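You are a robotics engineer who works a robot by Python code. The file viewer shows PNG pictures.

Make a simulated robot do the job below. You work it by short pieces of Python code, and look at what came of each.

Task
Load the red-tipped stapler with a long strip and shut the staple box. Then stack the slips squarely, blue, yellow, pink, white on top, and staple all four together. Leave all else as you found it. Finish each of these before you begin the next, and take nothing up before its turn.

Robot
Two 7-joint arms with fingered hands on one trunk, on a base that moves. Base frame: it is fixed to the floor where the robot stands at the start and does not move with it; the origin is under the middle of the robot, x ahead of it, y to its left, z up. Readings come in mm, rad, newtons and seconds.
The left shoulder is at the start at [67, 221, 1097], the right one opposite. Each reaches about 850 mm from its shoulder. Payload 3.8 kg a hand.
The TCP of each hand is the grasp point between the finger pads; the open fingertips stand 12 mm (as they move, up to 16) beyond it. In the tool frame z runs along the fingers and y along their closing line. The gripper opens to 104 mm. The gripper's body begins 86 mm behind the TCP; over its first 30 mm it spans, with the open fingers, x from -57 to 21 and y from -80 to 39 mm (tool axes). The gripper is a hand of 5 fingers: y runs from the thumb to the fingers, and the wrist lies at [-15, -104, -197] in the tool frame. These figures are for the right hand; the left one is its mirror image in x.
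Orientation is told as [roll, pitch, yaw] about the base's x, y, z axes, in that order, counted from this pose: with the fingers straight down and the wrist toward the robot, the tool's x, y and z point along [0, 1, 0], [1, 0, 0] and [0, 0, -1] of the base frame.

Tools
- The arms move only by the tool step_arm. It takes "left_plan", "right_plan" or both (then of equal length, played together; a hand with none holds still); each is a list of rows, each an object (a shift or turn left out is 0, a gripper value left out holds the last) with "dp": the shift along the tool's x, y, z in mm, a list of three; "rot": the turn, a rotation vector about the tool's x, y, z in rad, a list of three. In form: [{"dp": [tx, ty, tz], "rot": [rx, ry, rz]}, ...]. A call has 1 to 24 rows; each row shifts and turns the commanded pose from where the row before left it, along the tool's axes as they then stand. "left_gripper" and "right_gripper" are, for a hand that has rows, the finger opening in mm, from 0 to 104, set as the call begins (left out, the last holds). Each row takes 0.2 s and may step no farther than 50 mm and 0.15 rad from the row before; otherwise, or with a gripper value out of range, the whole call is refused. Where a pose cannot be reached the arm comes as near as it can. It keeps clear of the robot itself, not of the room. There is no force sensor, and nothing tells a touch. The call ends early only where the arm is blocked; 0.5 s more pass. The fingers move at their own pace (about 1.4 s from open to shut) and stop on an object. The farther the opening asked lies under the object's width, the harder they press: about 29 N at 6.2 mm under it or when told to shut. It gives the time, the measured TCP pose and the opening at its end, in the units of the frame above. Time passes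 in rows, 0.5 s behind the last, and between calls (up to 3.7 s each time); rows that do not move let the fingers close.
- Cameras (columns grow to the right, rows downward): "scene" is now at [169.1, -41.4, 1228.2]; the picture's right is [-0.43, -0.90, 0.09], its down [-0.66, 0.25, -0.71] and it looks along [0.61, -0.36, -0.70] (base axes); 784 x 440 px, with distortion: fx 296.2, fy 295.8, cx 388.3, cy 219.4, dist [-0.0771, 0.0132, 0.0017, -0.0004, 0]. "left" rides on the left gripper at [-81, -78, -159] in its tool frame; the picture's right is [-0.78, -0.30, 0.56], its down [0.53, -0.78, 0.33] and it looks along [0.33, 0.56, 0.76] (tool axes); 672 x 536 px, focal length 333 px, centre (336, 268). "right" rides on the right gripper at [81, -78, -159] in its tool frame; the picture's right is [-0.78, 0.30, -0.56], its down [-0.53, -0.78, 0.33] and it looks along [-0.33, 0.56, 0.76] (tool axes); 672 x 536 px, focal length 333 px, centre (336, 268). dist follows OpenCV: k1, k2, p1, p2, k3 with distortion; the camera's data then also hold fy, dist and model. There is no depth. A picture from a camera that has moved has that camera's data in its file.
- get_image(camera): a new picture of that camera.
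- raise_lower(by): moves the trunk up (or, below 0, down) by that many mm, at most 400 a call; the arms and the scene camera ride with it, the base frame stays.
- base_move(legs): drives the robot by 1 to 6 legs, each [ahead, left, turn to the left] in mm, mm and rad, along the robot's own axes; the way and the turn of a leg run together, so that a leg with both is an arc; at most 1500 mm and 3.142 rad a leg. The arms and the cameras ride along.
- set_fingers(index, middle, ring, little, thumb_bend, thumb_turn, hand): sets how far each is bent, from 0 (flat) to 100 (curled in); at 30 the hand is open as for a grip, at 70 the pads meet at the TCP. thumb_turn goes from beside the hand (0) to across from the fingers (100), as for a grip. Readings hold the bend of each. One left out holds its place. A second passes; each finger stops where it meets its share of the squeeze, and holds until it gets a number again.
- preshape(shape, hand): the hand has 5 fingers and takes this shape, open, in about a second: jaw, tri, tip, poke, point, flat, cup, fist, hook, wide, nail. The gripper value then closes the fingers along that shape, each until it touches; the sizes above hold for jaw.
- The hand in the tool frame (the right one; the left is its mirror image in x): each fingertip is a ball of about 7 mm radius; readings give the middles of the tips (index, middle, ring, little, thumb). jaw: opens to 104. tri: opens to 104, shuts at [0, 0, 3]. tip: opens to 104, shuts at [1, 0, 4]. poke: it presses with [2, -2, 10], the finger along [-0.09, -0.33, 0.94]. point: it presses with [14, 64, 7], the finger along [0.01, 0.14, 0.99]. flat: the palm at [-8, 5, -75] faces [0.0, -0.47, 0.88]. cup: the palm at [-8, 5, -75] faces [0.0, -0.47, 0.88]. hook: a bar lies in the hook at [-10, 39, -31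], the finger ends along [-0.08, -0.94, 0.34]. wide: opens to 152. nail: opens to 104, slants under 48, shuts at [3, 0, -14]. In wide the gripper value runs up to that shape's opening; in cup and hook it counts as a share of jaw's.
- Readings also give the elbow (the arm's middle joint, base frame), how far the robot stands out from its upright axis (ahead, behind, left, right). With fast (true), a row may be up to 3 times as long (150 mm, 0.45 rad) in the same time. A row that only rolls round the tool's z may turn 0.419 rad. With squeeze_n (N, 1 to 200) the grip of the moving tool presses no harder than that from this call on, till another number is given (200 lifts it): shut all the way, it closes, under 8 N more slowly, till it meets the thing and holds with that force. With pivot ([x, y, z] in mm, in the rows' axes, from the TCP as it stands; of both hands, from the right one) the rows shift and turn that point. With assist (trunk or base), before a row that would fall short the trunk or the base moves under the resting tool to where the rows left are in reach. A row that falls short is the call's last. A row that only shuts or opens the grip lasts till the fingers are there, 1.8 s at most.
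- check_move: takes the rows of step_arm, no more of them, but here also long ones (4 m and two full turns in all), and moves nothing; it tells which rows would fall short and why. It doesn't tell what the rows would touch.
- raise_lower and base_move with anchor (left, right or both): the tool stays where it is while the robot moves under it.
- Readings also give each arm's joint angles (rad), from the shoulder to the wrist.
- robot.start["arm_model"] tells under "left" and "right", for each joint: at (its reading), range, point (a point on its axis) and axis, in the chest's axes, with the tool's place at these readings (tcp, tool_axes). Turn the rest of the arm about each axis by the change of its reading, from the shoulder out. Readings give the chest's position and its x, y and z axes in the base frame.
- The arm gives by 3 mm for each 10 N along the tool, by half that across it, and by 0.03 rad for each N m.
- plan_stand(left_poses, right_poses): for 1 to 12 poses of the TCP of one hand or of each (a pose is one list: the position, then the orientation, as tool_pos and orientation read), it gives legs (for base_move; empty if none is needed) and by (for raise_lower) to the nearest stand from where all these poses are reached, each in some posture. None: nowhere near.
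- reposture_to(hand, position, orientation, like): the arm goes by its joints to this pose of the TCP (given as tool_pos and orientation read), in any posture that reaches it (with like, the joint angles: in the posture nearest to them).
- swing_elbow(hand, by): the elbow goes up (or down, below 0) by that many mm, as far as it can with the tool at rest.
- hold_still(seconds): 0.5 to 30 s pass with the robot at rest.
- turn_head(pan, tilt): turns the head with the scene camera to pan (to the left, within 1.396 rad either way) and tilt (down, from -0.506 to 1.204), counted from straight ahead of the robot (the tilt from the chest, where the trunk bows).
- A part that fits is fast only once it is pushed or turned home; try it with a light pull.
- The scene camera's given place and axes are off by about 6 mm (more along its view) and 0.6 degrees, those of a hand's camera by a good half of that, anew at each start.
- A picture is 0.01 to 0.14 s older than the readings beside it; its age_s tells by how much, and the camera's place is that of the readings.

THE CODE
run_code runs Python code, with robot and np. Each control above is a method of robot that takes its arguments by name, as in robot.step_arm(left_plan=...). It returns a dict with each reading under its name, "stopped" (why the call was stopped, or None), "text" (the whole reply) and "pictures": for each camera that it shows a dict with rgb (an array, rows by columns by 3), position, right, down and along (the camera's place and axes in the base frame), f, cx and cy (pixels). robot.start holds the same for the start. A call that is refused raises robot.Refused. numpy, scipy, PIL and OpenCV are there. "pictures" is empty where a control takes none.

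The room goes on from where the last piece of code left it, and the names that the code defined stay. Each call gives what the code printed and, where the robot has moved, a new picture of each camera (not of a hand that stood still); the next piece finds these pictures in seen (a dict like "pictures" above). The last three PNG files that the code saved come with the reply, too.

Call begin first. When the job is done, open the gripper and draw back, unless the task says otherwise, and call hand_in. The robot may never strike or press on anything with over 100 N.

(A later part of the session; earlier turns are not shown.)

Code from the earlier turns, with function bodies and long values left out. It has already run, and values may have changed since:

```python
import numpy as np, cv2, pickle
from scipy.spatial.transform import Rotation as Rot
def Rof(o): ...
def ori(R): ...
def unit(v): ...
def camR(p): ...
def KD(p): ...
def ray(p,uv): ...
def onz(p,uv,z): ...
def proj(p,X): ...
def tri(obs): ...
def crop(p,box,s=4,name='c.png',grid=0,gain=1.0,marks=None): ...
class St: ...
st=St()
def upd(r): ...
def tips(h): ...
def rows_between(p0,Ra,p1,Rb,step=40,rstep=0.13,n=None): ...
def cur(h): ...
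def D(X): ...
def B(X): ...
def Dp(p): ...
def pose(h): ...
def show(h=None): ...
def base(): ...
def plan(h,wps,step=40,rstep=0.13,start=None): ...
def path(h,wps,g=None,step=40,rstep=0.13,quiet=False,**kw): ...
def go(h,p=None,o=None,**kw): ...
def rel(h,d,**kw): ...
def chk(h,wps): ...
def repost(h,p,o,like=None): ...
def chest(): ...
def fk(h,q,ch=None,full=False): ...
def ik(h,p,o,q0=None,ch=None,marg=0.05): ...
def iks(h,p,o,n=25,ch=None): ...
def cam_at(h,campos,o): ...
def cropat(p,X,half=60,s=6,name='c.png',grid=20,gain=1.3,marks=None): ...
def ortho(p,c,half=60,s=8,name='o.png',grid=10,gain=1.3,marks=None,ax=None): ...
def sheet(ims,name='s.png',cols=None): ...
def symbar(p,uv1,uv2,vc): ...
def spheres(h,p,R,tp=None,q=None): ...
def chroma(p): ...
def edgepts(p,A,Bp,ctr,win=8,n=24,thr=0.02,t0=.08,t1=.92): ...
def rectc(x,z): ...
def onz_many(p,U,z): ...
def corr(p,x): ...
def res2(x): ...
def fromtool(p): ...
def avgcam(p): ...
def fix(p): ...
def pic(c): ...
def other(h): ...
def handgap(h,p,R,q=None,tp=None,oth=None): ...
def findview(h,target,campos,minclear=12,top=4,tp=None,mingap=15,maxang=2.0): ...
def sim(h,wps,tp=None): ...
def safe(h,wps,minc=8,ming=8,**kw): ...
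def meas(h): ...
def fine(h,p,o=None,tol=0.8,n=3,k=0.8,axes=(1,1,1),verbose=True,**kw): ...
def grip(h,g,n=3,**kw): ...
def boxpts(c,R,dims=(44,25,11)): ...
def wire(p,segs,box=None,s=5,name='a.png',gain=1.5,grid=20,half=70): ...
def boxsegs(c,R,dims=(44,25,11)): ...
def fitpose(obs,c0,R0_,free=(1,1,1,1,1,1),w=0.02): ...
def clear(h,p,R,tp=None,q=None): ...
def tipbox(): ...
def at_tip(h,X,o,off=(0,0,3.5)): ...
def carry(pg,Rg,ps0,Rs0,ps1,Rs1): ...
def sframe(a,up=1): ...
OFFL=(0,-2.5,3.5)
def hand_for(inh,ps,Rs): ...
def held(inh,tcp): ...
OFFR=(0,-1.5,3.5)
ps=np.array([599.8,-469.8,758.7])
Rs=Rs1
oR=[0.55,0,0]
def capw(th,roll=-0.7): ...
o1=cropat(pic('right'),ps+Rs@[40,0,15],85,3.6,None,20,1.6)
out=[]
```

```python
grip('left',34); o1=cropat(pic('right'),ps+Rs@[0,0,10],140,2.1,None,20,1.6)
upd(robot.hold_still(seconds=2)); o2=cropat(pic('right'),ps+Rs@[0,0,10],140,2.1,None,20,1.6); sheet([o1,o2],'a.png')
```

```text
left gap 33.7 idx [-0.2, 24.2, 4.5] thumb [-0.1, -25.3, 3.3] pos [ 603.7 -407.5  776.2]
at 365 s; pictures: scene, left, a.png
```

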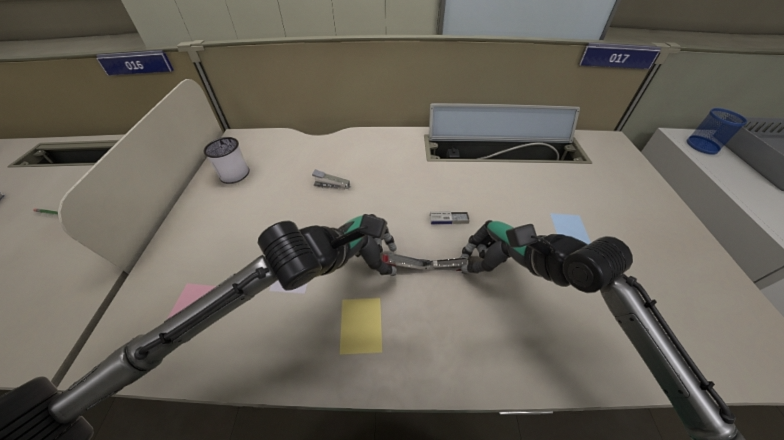

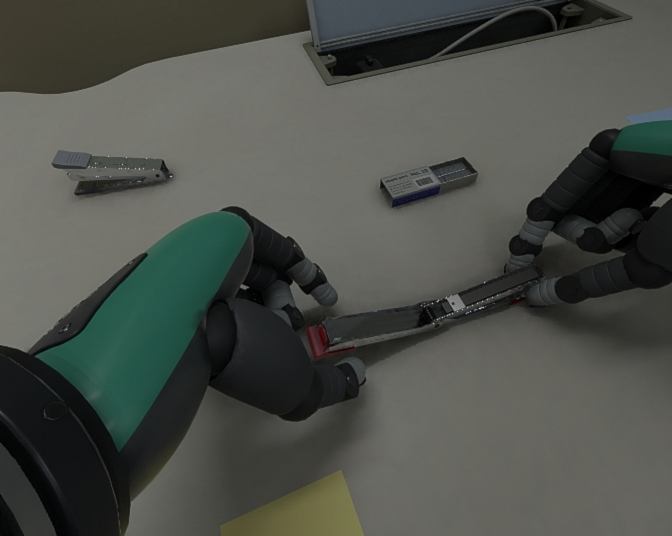

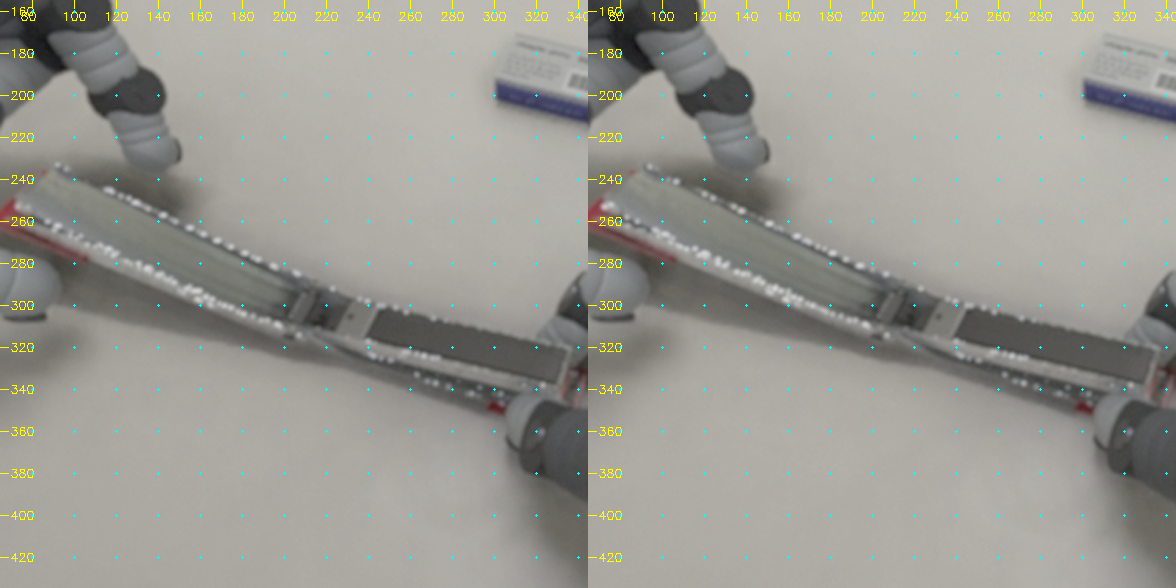

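```python
rel('left',[0,0,20],step=6); rel('left',[0,0,30],step=15)
grip('right',38); rel('right',[0,-20,8],step=6); safe('right',[([600,-600,810],oR),([600,-700,860],[0.4,0,0.1])])
safe('left',[([690,-440,830],[0,0,0]),([680,-440,780],[0.1,0,0])]); A=pic('left'); print(A['position'])
o1=ortho(A,[600,-505,768],(50,16),12,None,5,1.4)
safe('left',[([680,-430,790],[0.1,-0.35,0])]); A2=pic('left'); print(A2['position'])
o2=ortho(A2,[600,-505,768],(50,16),12,None,5,1.4); sheet([o1,o2],'a.png',1); cropat(A2,[600,-510,765],110,4.5,'b.png',20,1.5)
```

```text
left at [ 603.3 -407.7  797.3] err [-0.7 -0.7  0.4] [-0.007  0.001 -0.004] gap 33.7
left at [ 602.1 -406.4  826. ] err [-1.9  0.7 -0.9] [-0.007 -0.001 -0.004] gap 33.7
right gap 37.8 idx [0.8, 26.2, 4.1] thumb [0.0, -27.0, 2.3] pos [ 601.6 -541.8  762.9]
right at [ 602.1 -562.6  773.1] err [ 1.4 -1.   1.3] [-0.004 -0.003 -0.004] gap 37.8
right at [ 597.9 -700.2  860.5] err [-2.1 -0.2  0.5] [ 0.001 -0.005  0.002] gap 37.8
left at [ 678.9 -442.3  782.3] err [-1.1 -2.3  2.3] [-0.001 -0.001 -0.004] gap 33.7
[ 599.661 -539.     933.13 ]
left at [ 678.5 -430.   790.9] err [-1.5  0.   0.9] [-0.008  0.    -0.006] gap 33.7
[ 552.192 -526.84   906.821]
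at 375 s; pictures: scene, right, left, a.png, b.png
```

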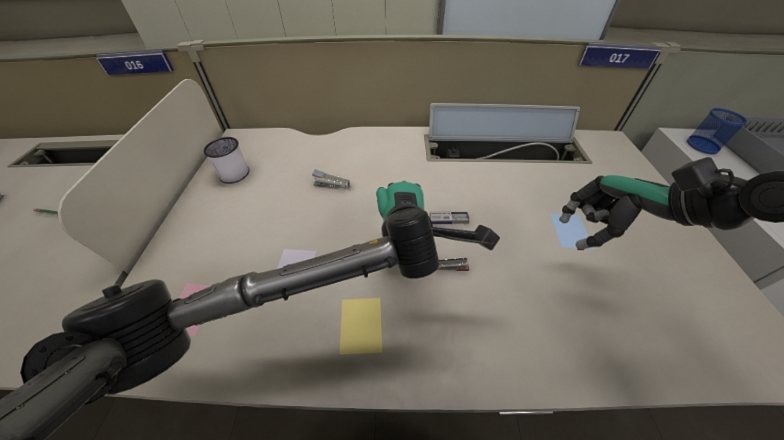

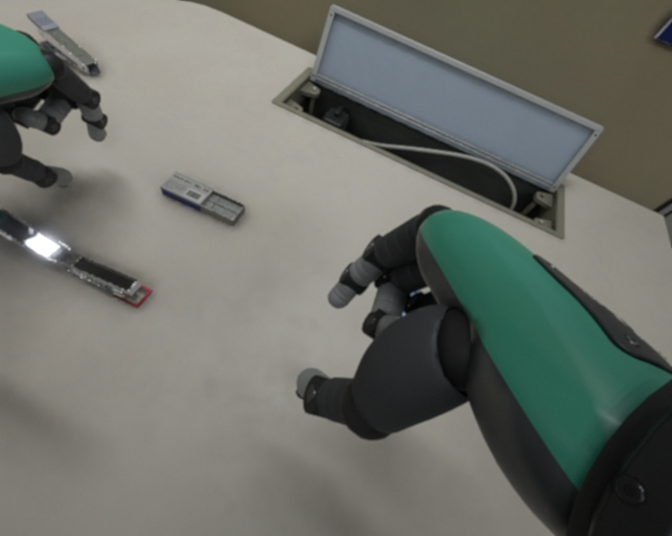

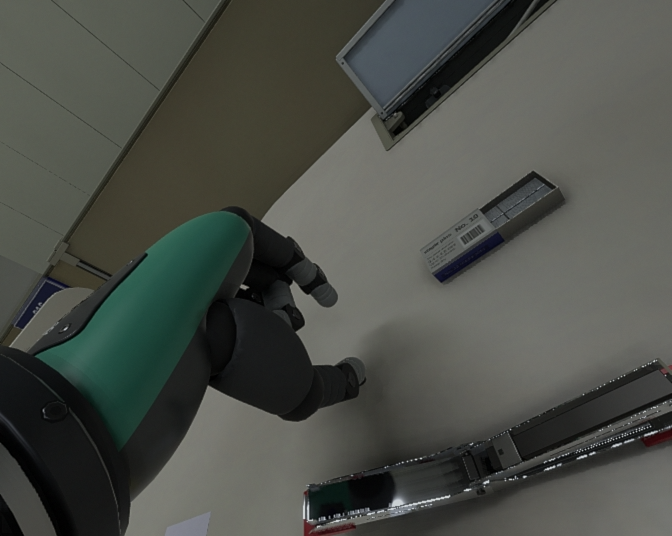

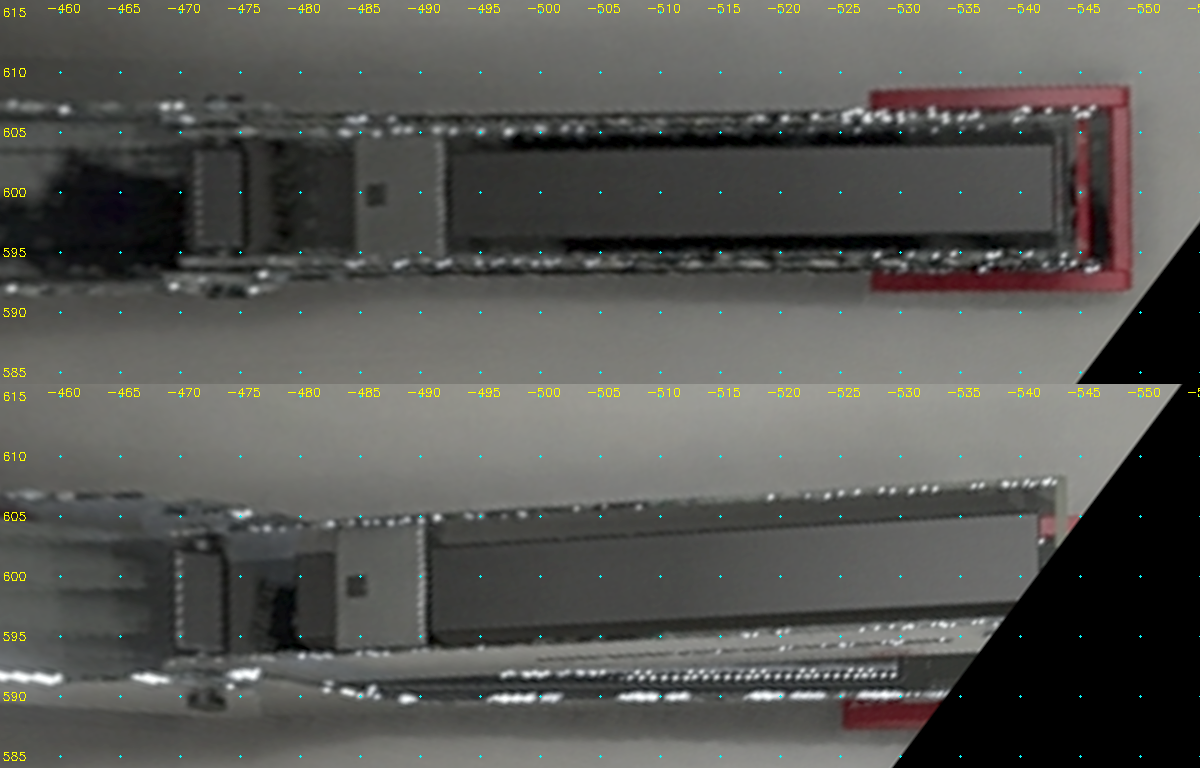

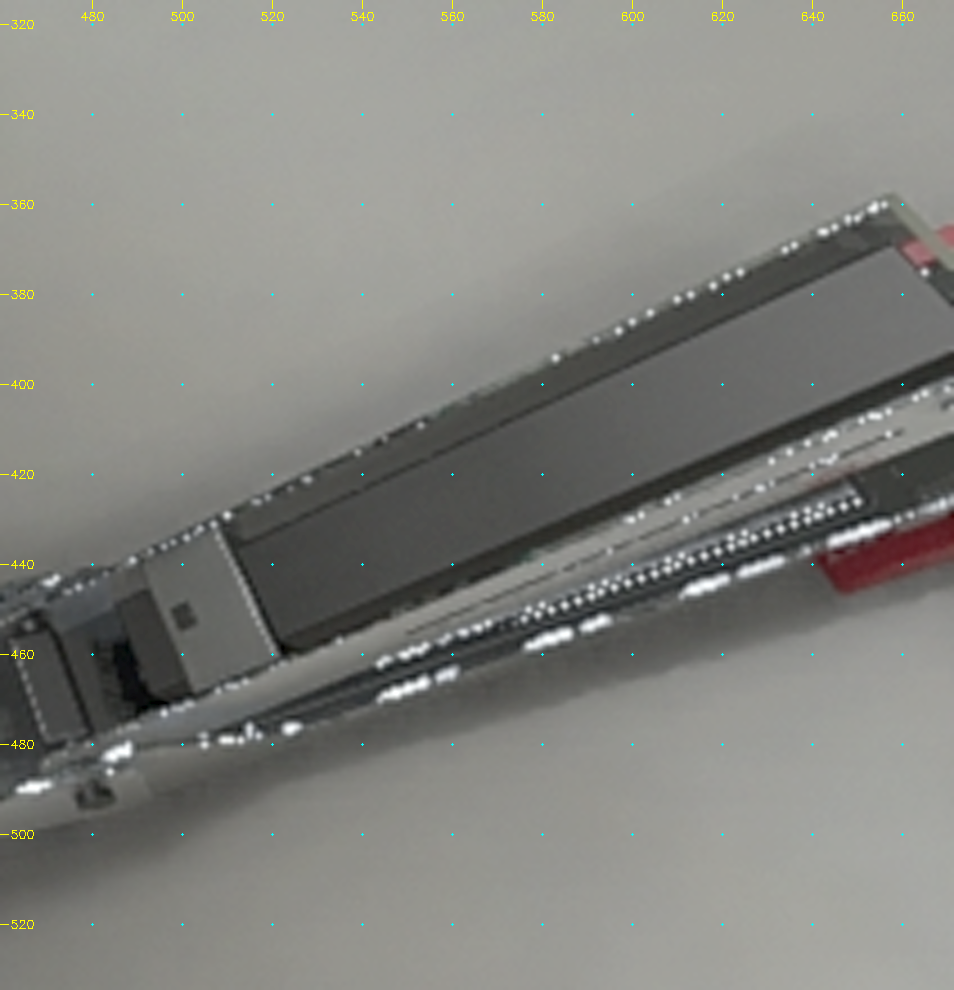

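```python
o1=ortho(A,[717,-528,761],(50,20),11,None,5,1.4)
safe('left',[([680,-400,850],[0,0,0]),([640,-300,860],[0,-0.4,-0.8])])
safe('right',[([700,-560,840],[0.1,0,0.0]),([718,-509,795],[0,0,0.02])])
A2=pic('right'); o2=ortho(A2,[717,-528,761],(50,20),11,None,5,1.4); sheet([o1,o2],'a.png',1)
for pit in (-0.785,0,0.5,0.9): print(pit,ik('left',np.array([660,-560,772.]),[0,pit,-1.57]))
```

```text
left at [ 639.2 -298.7  859.3] err [-0.8  1.3 -0.7] [-0.002 -0.002 -0.005] gap 33.7
right at [ 718.6 -511.6  794.5] err [ 0.6 -2.6 -0.5] [-0.004  0.001  0.001] gap 37.8
-0.785 (array([ 0.948,  0.165, -0.943,  1.045,  2.147, -0.915, -1.593]), 0.004217344613213924)
0 (array([ 1.308,  0.043, -1.239,  1.08 ,  1.432, -1.091, -0.725]), 0.017967617898768527)
0.5 (array([ 1.561, -0.351, -1.571,  0.573,  1.492, -1.319, -0.661]), 2.6026974825309224)
0.9 (array([ 1.624, -0.351, -1.817,  0.667,  1.505, -1.453, -0.455]), 69.62931377911744)
at 379 s; pictures: scene, right, left, a.png
```

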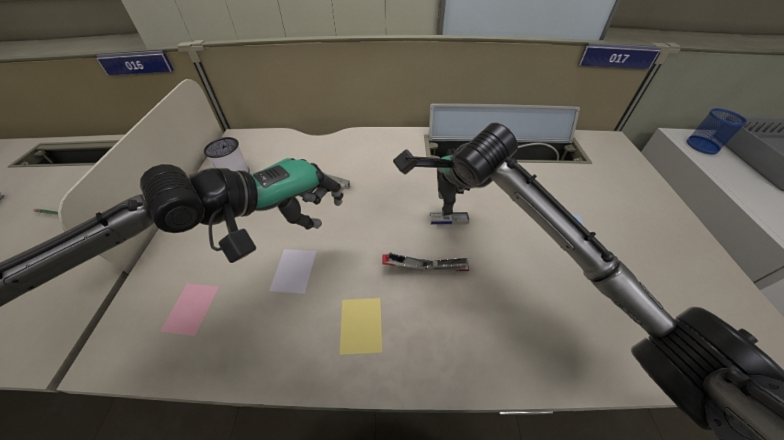

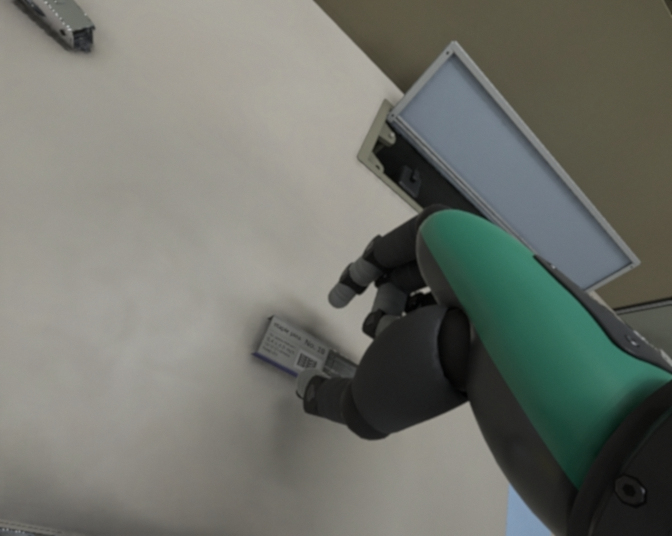

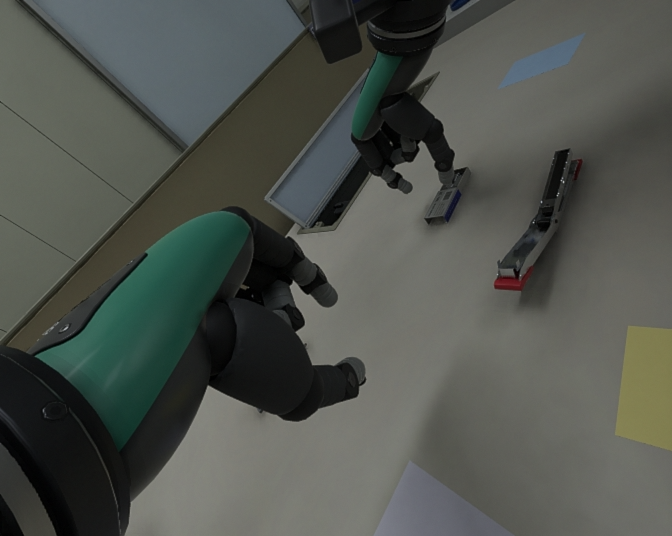

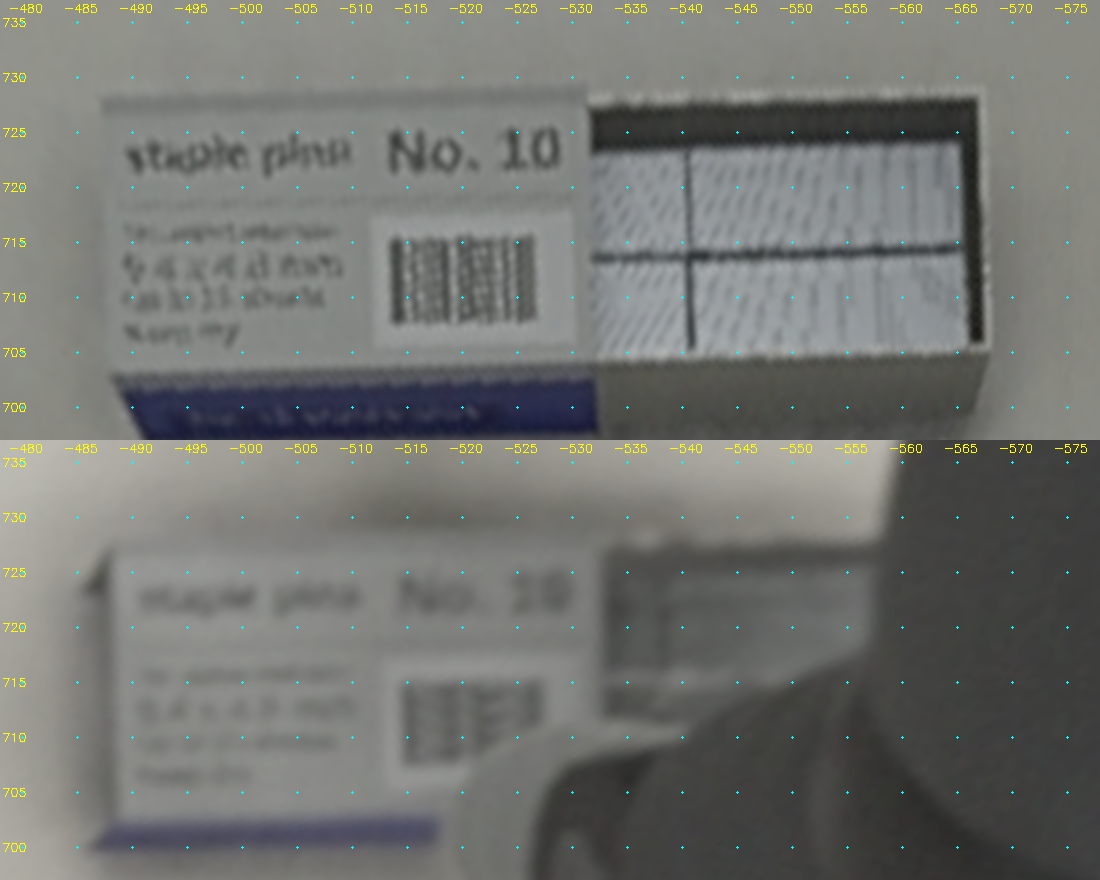

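```python
for pos,yw in (([690,-380,772],-1.57),([690,-380,772],-1.9),([690,-330,772],-1.57)):
    for pit in (0,0.5,0.9): 
        q,e=ik('left',np.array(pos,float),[0,pit,yw]); print(pos,yw,pit,q,round(e,1))
og=[0,0,0.02]; pg=at_tip('right',[715.6,-511,759.6],og,OFFR)
fine('right',pg+[0,0,14],og,tol=1,n=2); rel('right',[0,0,-12],step=4); fine('right',pg,og,tol=0.7,n=2)
grip('right',0,8,squeeze_n=7); rel('right',[0,0,15],step=4)
A2=pic('right'); P,R=A2['tcp']; ortho(A2,P+R@[0,0,2.3],(50,20),11,'a.png',5,1.4,ax=(-R[:,0],R[:,1]))
```

```text
[690, -380, 772] -1.57 0 [ 1.282  0.474 -1.184  1.283  1.632 -1.175 -0.96 ] 0.0
[690, -380, 772] -1.57 0.5 [ 1.435  0.229 -1.341  1.14   1.307 -1.455 -0.711] 0.0
[690, -380, 772] -1.57 0.9 [ 1.498 -0.068 -1.484  0.811  1.138 -1.654 -0.695] 0.1
[690, -380, 772] -1.9 0 [ 1.346  0.349 -1.203  1.054  1.749 -1.376 -1.344] 0.0
[690, -380, 772] -1.9 0.5 [ 1.453  0.224 -1.373  1.14   1.363 -1.475 -1.028] 0.1
[690, -380, 772] -1.9 0.9 [ 1.5    0.031 -1.53   1.038  1.123 -1.622 -0.887] 0.0
[690, -330, 772] -1.57 0 [ 1.262  0.582 -1.154  1.317  1.68  -1.207 -1.035] 0.0
[690, -330, 772] -1.57 0.5 [ 1.417  0.368 -1.321  1.242  1.321 -1.464 -0.752] 0.0
[690, -330, 772] -1.57 0.9 [ 1.485  0.114 -1.474  1.008  1.136 -1.67  -0.685] 0.0
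right fine [ 717.8 -511.3  777.5] err [ 0.7 -0.3  0.4] [-0.003  0.001  0.001] it 0 cmd [ 717.1 -511.   777.1]
right at [ 718.6 -511.6  764.2] err [ 1.5 -0.7 -0.9] [-0.003  0.001  0.001] gap 37.8
right fine [ 716.7 -510.9  764.2] err [-0.4  0.1  1.1] [-0.002  0.     0.   ] it 2 cmd [ 715.1 -510.2  763.2]
right gap 21.3 idx [-0.4, 15.8, 4.0] thumb [-0.2, -18.7, 2.2] pos [ 716.5 -510.6  764.8]
right at [ 715.  -511.3  779.1] err [-0.  -1.1  0.9] [0.    0.    0.002] gap 21.3
at 386 s; pictures: scene, right, a.png
```

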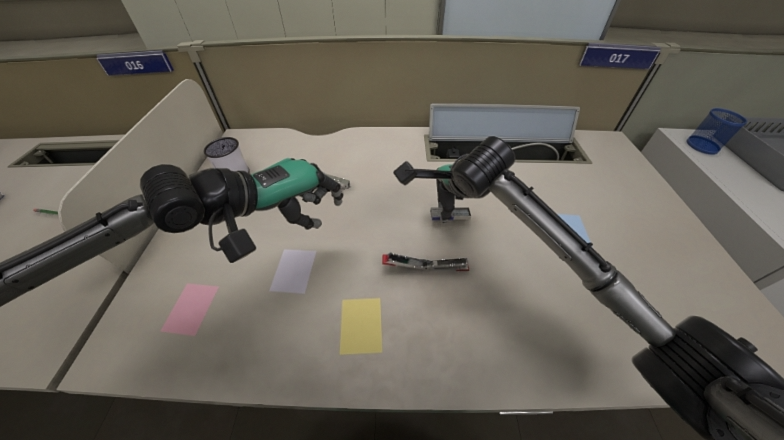

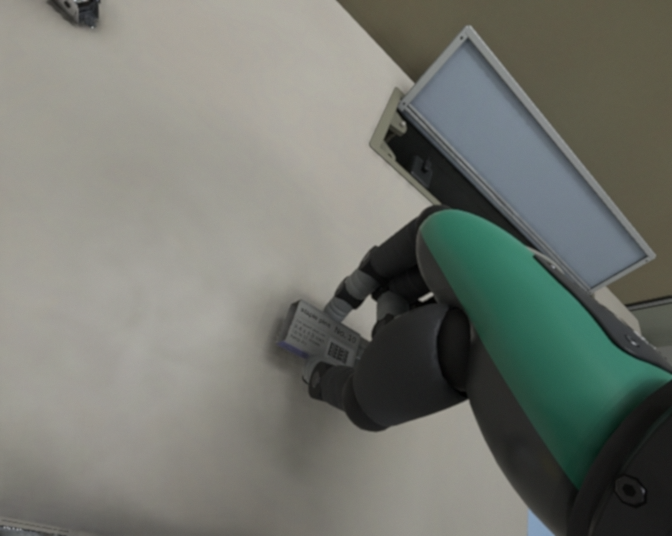

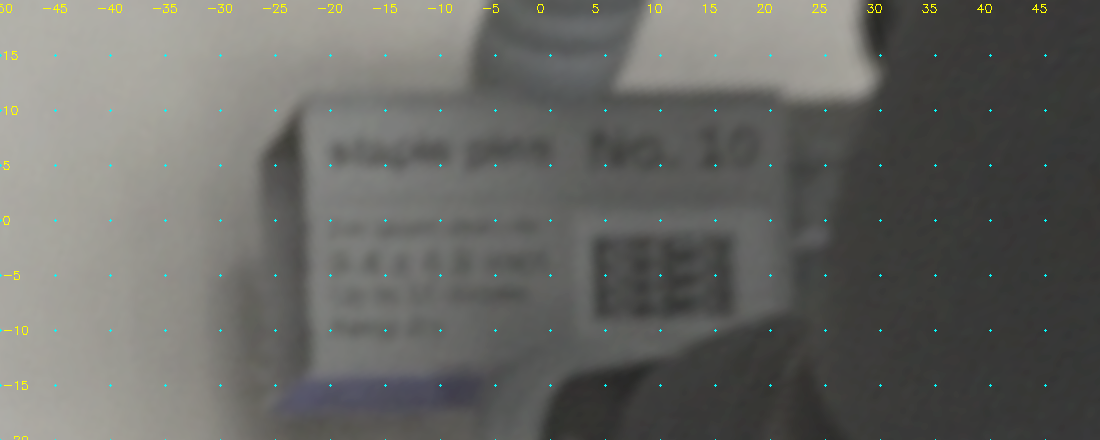

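```python
rel('right',[0,0,-14.5],step=3); grip('right',36)
rel('right',[0,0,-2],step=1); print(meas('right')[0])
grip('right',0,8,squeeze_n=7); G=meas('right'); print(G[0]); rel('right',[0,0,17],step=4)
A2=pic('right'); P,R=A2['tcp']; dz=G[0][2]-761; ortho(A2,P+R@[0,0,dz],(50,20),11,'a.png',5,1.4,ax=(-R[:,0],R[:,1]))
```

```text
right at [ 715.9 -510.6  764.4] err [ 0.8 -0.4  0.7] [-0.001  0.002  0.002] gap 19.5
right gap 35.6 idx [-0.1, 25.4, 4.0] thumb [0.3, -25.9, 2.9] pos [ 716.  -510.7  764.6]
right at [ 716.9 -510.6  762.9] err [ 1.9 -0.4  1.2] [-0.001 -0.     0.002] gap 35.6
[ 716.396 -510.241  762.766]
right gap 19.6 idx [-0.4, 17.0, 3.9] thumb [0.7, -18.3, 2.6] pos [ 716.8 -510.6  763. ]
[ 716.33  -510.199  762.874]
right at [ 716.4 -511.7  780.5] err [ 1.3 -1.5  1.8] [-0.001 -0.     0.002] gap 18.8
at 396 s; pictures: scene, a.png
```

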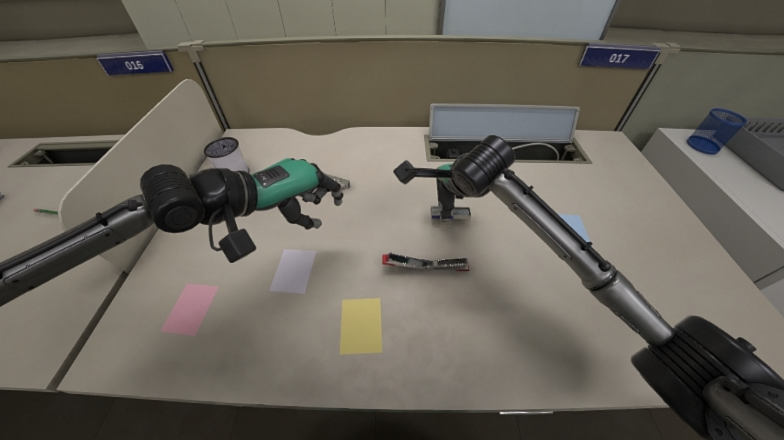

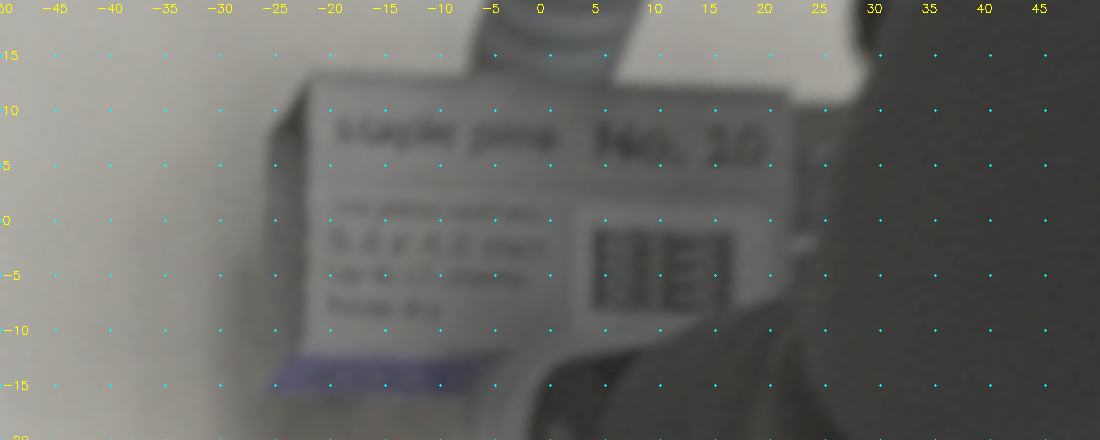

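```python
BinR=(np.array([0,0,7.4]),np.array([[-1,0,0],[0,1,0],[0,0,-1.]]).T)
safe('right',[([700,-490,805],[0,0,0.8]),([680,-460,810],[0,-0.2,1.57]),([680,-450,810],[0,-0.62,1.57])],step=15,rstep=0.08)
pb,Rb=held(BinR,meas('right')); print(pb,Rb)
LinB=np.array([[1,0,0],[0,0,1],[0,-1,0.]]).T  # left tool axes in the box frame
RL=Rb@LinB; print(ori(RL))
grip('left',34)
tgt=pb+Rb@[44,5,-2]; pl=at_tip('left',tgt,RL,OFFL)
print(sim('left',[(pl-RL[:,2]*80,RL),(pl-RL[:,2]*35,RL),(pl,RL)]))
safe('left',[(pl-RL[:,2]*90,RL),(pl-RL[:,2]*45+Rb[:,2]*5,RL)])
A=pic('left'); A2=pic('right'); pb,Rb=held(BinR,A2['tcp'])
segs=boxsegs(pb,Rb)+boxsegs(pb+Rb@[36.2,0,-0.1],Rb,(43.6,24,10))
sheet([wire(A,segs,s=4.5,name=None,gain=1.7),wire(A2,segs,s=4.5,name=None)],'a.png')
```

```text
right at [ 681.6 -452.4  810.8] err [ 1.6 -2.4  0.8] [-0.001 -0.001  0.001] gap 18.8
[ 681.463 -447.138  805.119] [[ 1.    -0.     0.   ]
 [ 0.     0.814 -0.581]
 [ 0.     0.581  0.814]]
[ 0.    -0.951 -1.571]
left gap 33.7 idx [-0.2, 24.2, 4.5] thumb [-0.1, -25.3, 3.3] pos [ 639.3 -298.9  859.1]
(0.1, 29.0, 15.9, array([ 1.07,  0.2 , -0.75,  0.7 ,  2.33, -1.31, -1.77]))
left at [ 724.1 -406.8  841.1] err [-1.4 -0.1  0.4] [-0.006 -0.    -0.008] gap 33.7
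at 406 s; pictures: scene, right, left, a.png
```

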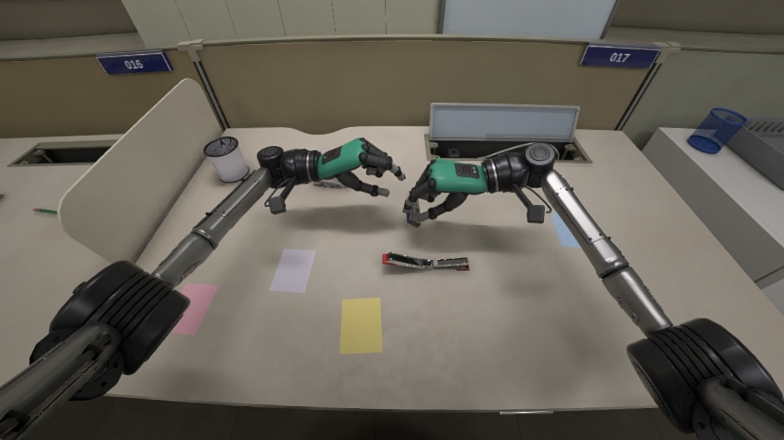

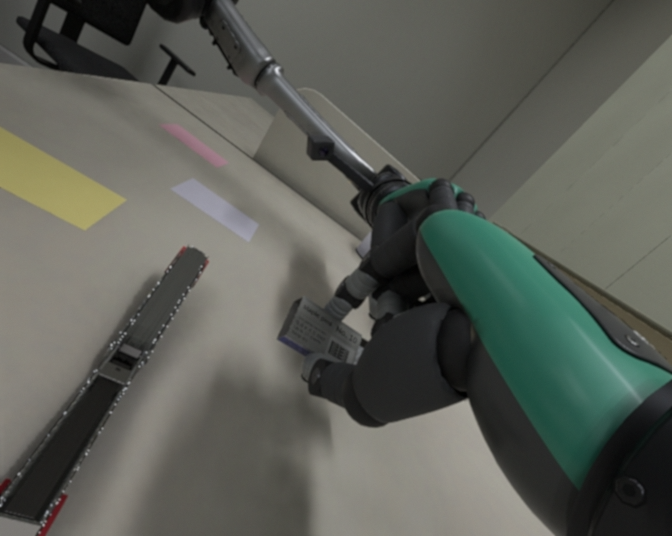

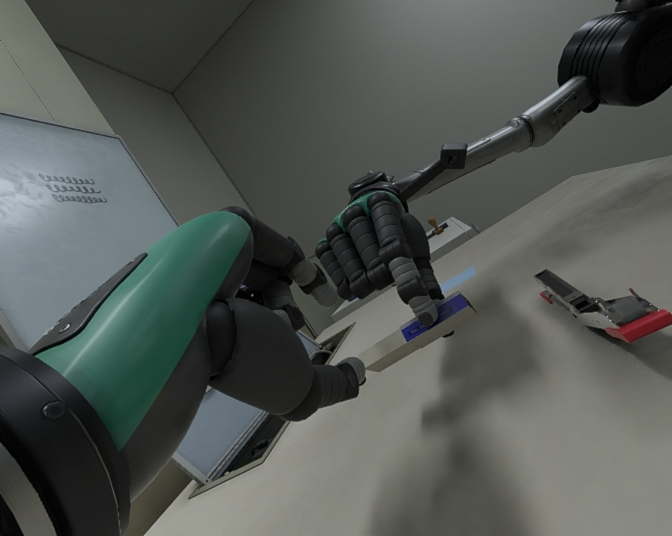

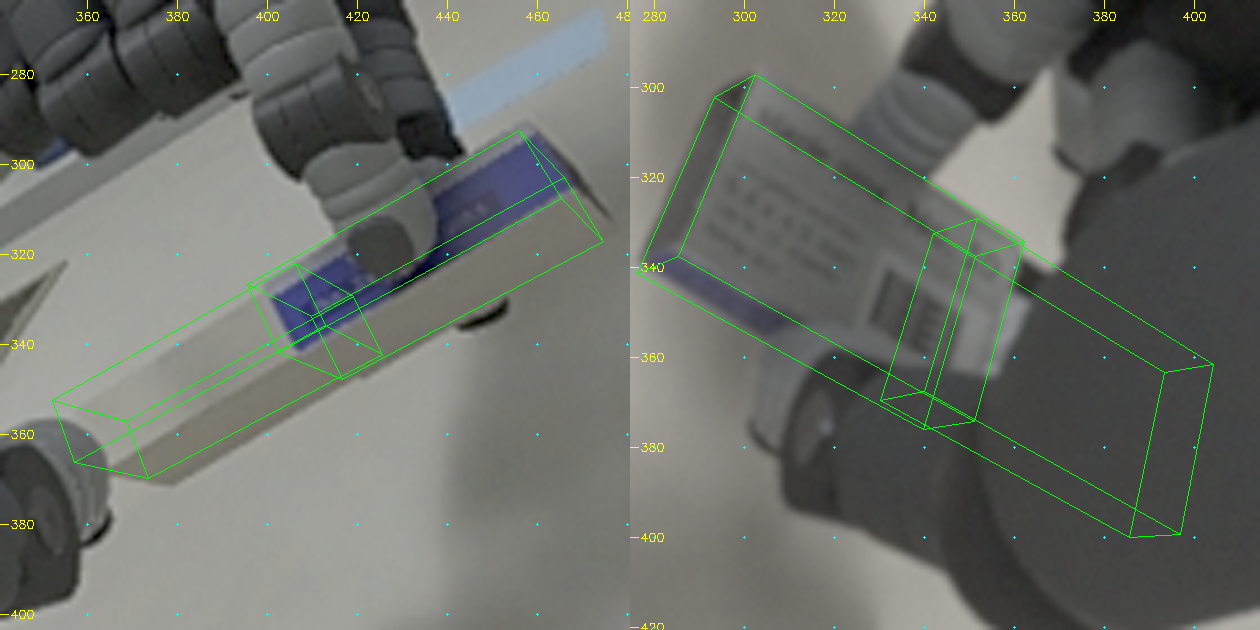

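```python
pb,Rb=fitpose([(A,(-22,12.5,5.5),(457.5,290.5)),(A,(-22,-12.5,-5.5),(476.5,314)),(A,(22,12.5,5.5),(398.5,326)),(A,(22,12.5,-5.5),(407,342)),(A,(58,12,5),(357,354.5)),(A,(58,-12,-5),(379,371.5)),
 (A2,(-22,12.5,5.5),(302.5,297)),(A2,(-22,-12.5,5.5),(285,337.5)),(A2,(-22,-12.5,-5.5),(277,340)),(A2,(22,12.5,5.5),(361,335))],pb,Rb)
P,R=A2['tcp']; print(R.T@(pb-P),Rot.from_matrix(BinR[1].T@R.T@Rb).as_rotvec()); BinR=(R.T@(pb-P),R.T@Rb)
RL=Rb@LinB; grip('left',23)
tgt=pb+Rb@[44,5,-2.2]; pl=at_tip('left',tgt,RL,(0,-1,3.5))
fine('left',pl-RL[:,2]*22,RL,tol=0.8,n=2,step=10)
A=pic('left'); S=pic('scene'); print(Rb.T@(tips('left')[[0,4]]-pb).T)
segs=boxsegs(pb,Rb)+boxsegs(pb+Rb@[36.2,0,-0.1],Rb,(43.6,24,10))
sheet([wire(A,segs,s=4.5,name=None,gain=1.7),cropat(S,tgt,35,9,None,0,1.6)],'a.png')
```

```text
px res 2.83
[ 1.388 -1.228  6.575] [-0.016  0.05  -0.015]
left gap 21.7 idx [0.4, 17.9, 3.7] thumb [0.2, -20.0, 2.4] pos [ 724.3 -406.7  840.9]
left fine [ 722.5 -421.4  817.1] err [-0.5  0.6 -1.1] [-0.008 -0.005 -0.001] it 2 cmd [ 723.8 -421.8  817.7]
[[ 43.71   43.715]
 [ 27.293  28.297]
 [ 15.307 -22.602]]
at 409 s; pictures: scene, left, a.png
```

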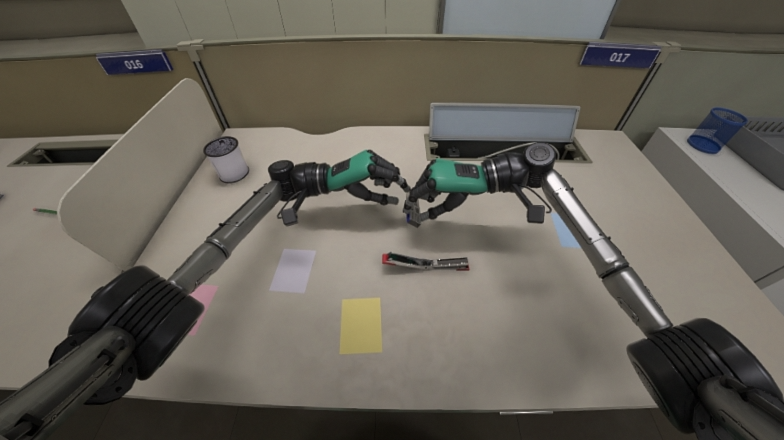

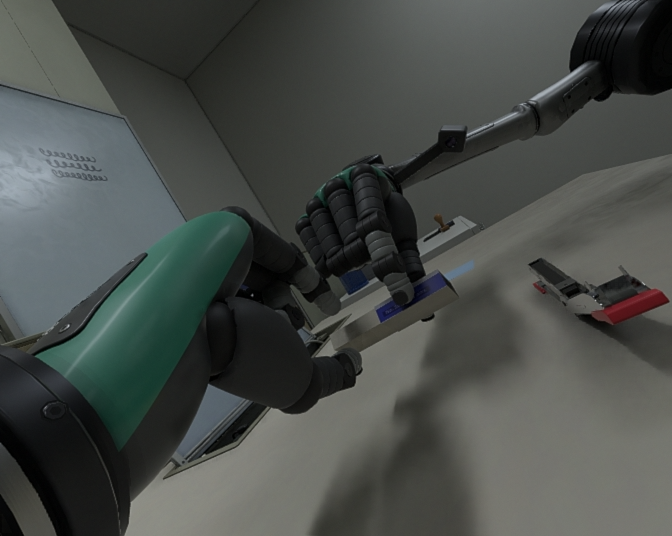

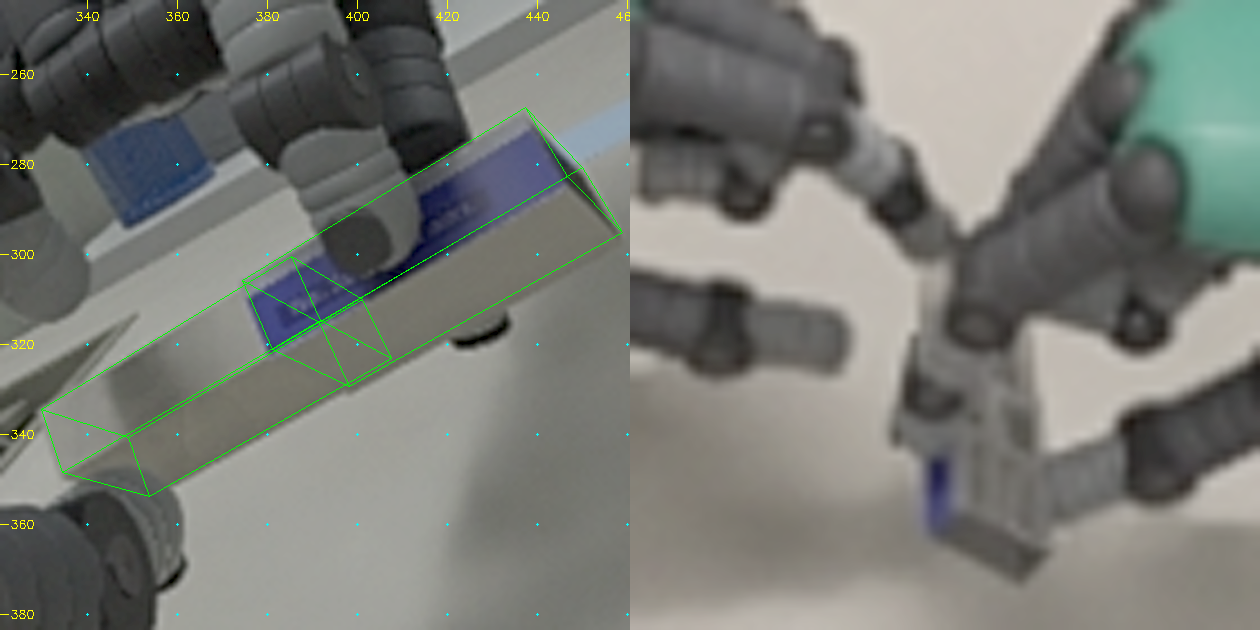

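```python
rel('left',RL[:,2]*14,step=5); rel('left',RL[:,2]*7,step=3); fine('left',pl+Rb@[0,0.2,0.5],RL,tol=0.7,n=2)
print(Rb.T@(tips('left')[[0,4]]-pb).T)
grip('left',0,12,squeeze_n=3)
A=pic('left'); S=pic('scene'); Pl,Rl=A['tcp']; print(Rb.T@(Pl+A['ft']['left'][[0,4]]@Rl.T-pb).T)
sheet([wire(A,segs,s=4.5,name=None,gain=1.7),cropat(pic('right'),tgt+Rb[:,0]*-30,70,4.5,None,0,1.6)],'a.png')
```

```text
left at [ 723.4 -433.7  809.1] err [-0.3 -0.3 -0.7] [-0.009 -0.005  0.001] gap 21.7
left at [ 723.3 -438.4  805.5] err [-0.2  0.7 -0.3] [-0.009 -0.005  0.   ] gap 21.7
left fine [ 724.4 -438.7  806. ] err [ 1.6  1.5 -0.3] [-0.009 -0.005  0.   ] it 2 cmd [ 724.9 -440.   806.5]
[[ 45.934  45.875]
 [  5.846   6.806]
 [ 16.494 -21.417]]
left gap 3.5 idx [-0.6, 7.3, 4.2] thumb [0.4, -12.8, 3.2] pos [ 724.2 -439.4  805.8]
[[ 44.825  45.904]
 [  5.229   6.086]
 [  5.617 -14.485]]
at 417 s; pictures: scene, left, a.png
```

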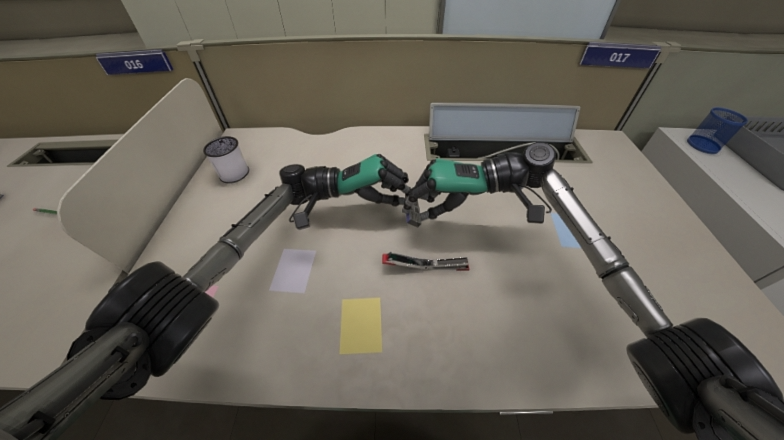

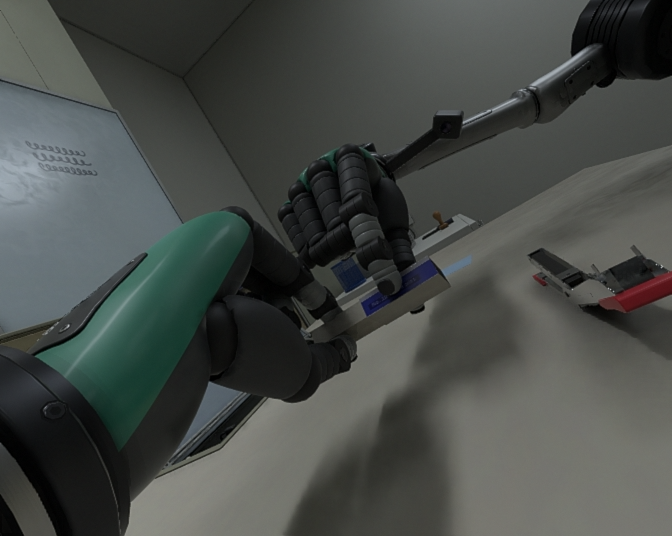

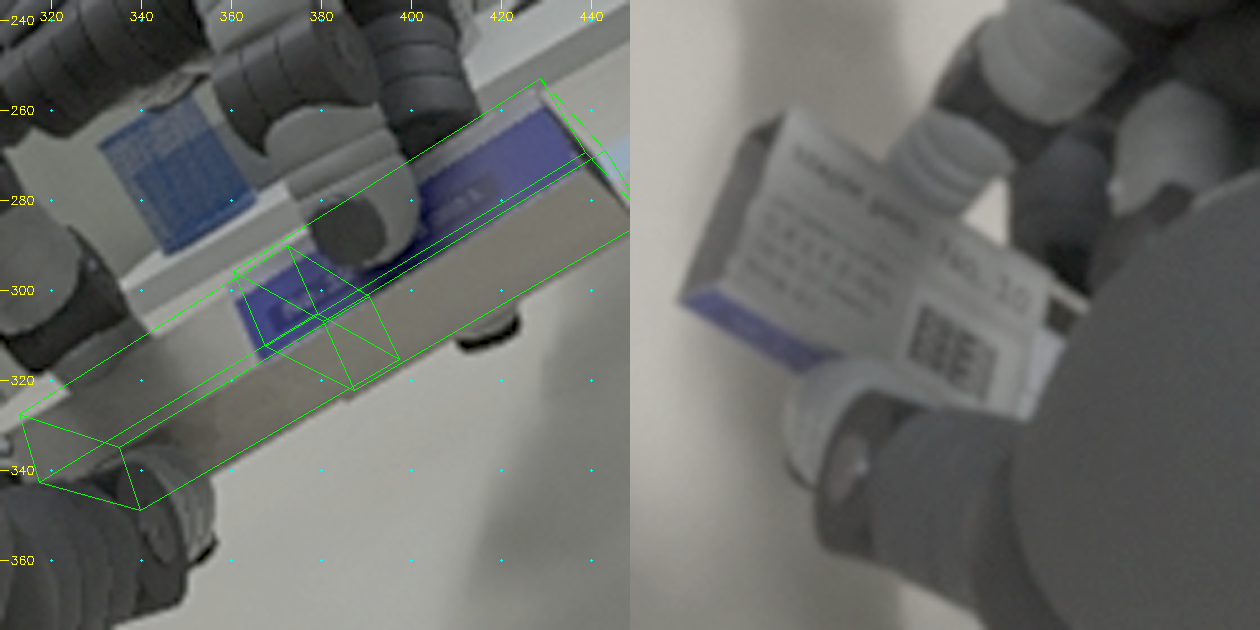

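```python
grip('left',0,4,squeeze_n=5)
rel('left',-Rb[:,0]*6.5+Rb[:,2]*1.0,step=1.5)
A=pic('left'); Pl,Rl=A['tcp']; print(Rb.T@(Pl+A['ft']['left'][[0,4]]@Rl.T-pb).T)
segs=boxsegs(pb,Rb)+boxsegs(pb+Rb@[29.7,0,-0.1],Rb,(43.6,24,10))
sheet([wire(A,segs,s=4.5,name=None,gain=1.7),cropat(pic('right'),tgt+Rb[:,0]*-30,70,4.5,None,0,1.6)],'a.png')
```

```text
left gap 0.7 idx [-1.4, 7.2, 5.5] thumb [0.2, -10.9, 3.7] pos [ 724.3 -439.5  805.8]
left at [ 717.3 -441.1  806.5] err [-1.2 -0.4 -1.1] [-0.007 -0.003 -0.003] gap 0.7
[[ 37.411  39.083]
 [  2.702   4.382]
 [  6.811 -11.294]]
at 420 s; pictures: scene, left, a.png
```

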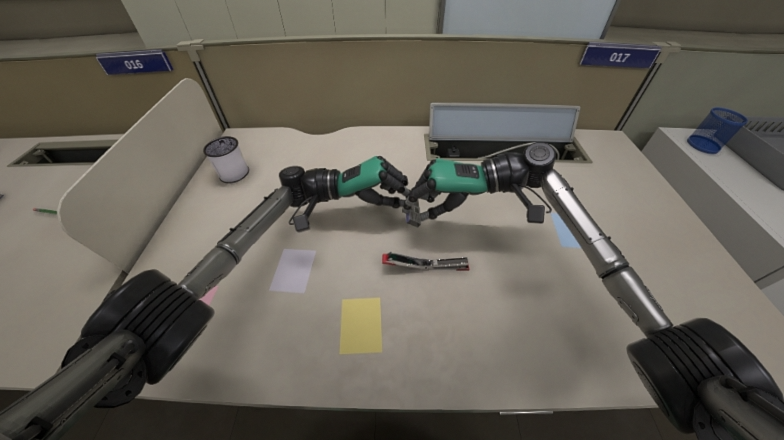

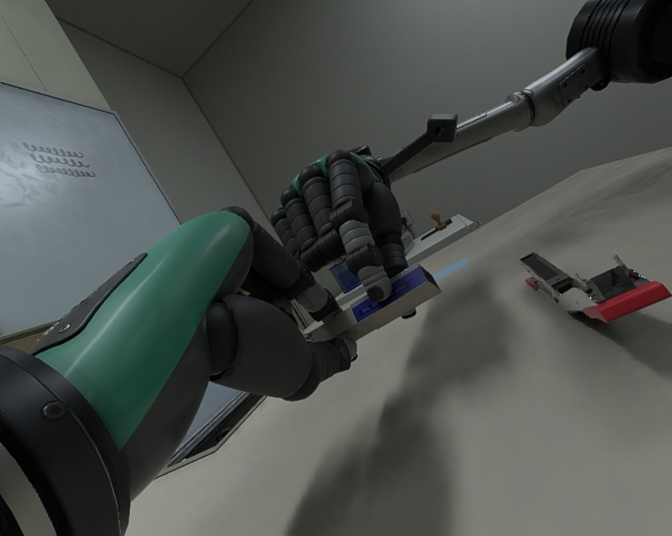

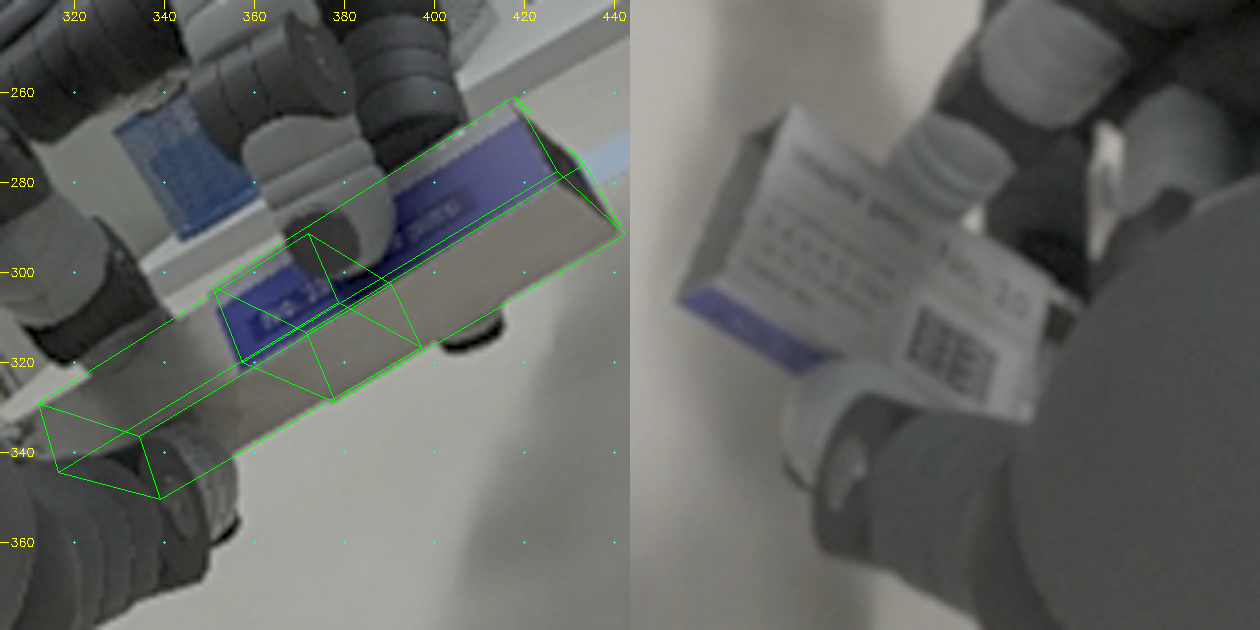

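```python
grip('right',38); Rr=cur('right')[1]; rel('right',-Rr[:,2]*20,step=5); rel('right',-Rr[:,2]*25,step=10)
T=pb+Rb@[38,0,0]
vs=findview('right',T,T+unit(Rb[:,2]*1.0-Rb[:,1]*0.35+Rb[:,0]*-0.1)*110,minclear=30,top=3,mingap=20); print(*vs,sep='\n')
A=pic('left'); wire(A,segs,s=5,gain=1.7); print(st.r['left_finger_gap'],st.r['left_fingertips'])
```

```text
right gap 40.4 idx [0.1, 27.0, 3.2] thumb [1.1, -27.2, 3.1] pos [ 680.  -451.8  810.1]
right at [ 680.3 -463.9  827.8] err [ 0.3 -2.3  1.5] [0.    0.001 0.001] gap 40.4
right at [ 679.  -476.5  847.4] err [-1.  -0.3  0.8] [0.    0.001 0.001] gap 40.4
(1.09, array([ 850.1, -405.4,  829.5]), array([-0.7  , -0.357,  1.792]), (92, 120), 58, 28, array([ 1.15,  0.13, -0.52,  0.8 ,  1.57, -1.01, -1.94]))
(1.09, array([ 856.8, -421.8,  807.7]), array([-0.53 , -0.388,  1.611]), (92, 120), 36, 42, array([ 1.18,  0.13, -0.53,  0.71,  1.55, -0.98, -1.78]))
(1.76, array([ 614. , -376.7,  812.5]), array([-0.886,  0.233, -2.963]), (82, 440), 45, 26, array([ 1.06,  0.23, -0.76,  1.23,  1.61, -1.87, -2.87]))
0.6 [[-1.5, 6.6, 5.2], [8.7, -3.7, -56.7], [25.6, -4.9, -63.8], [36.3, -6.0, -69.7], [-1.4, -12.1, 3.3]]
at 425 s; pictures: scene, right, a.png
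```

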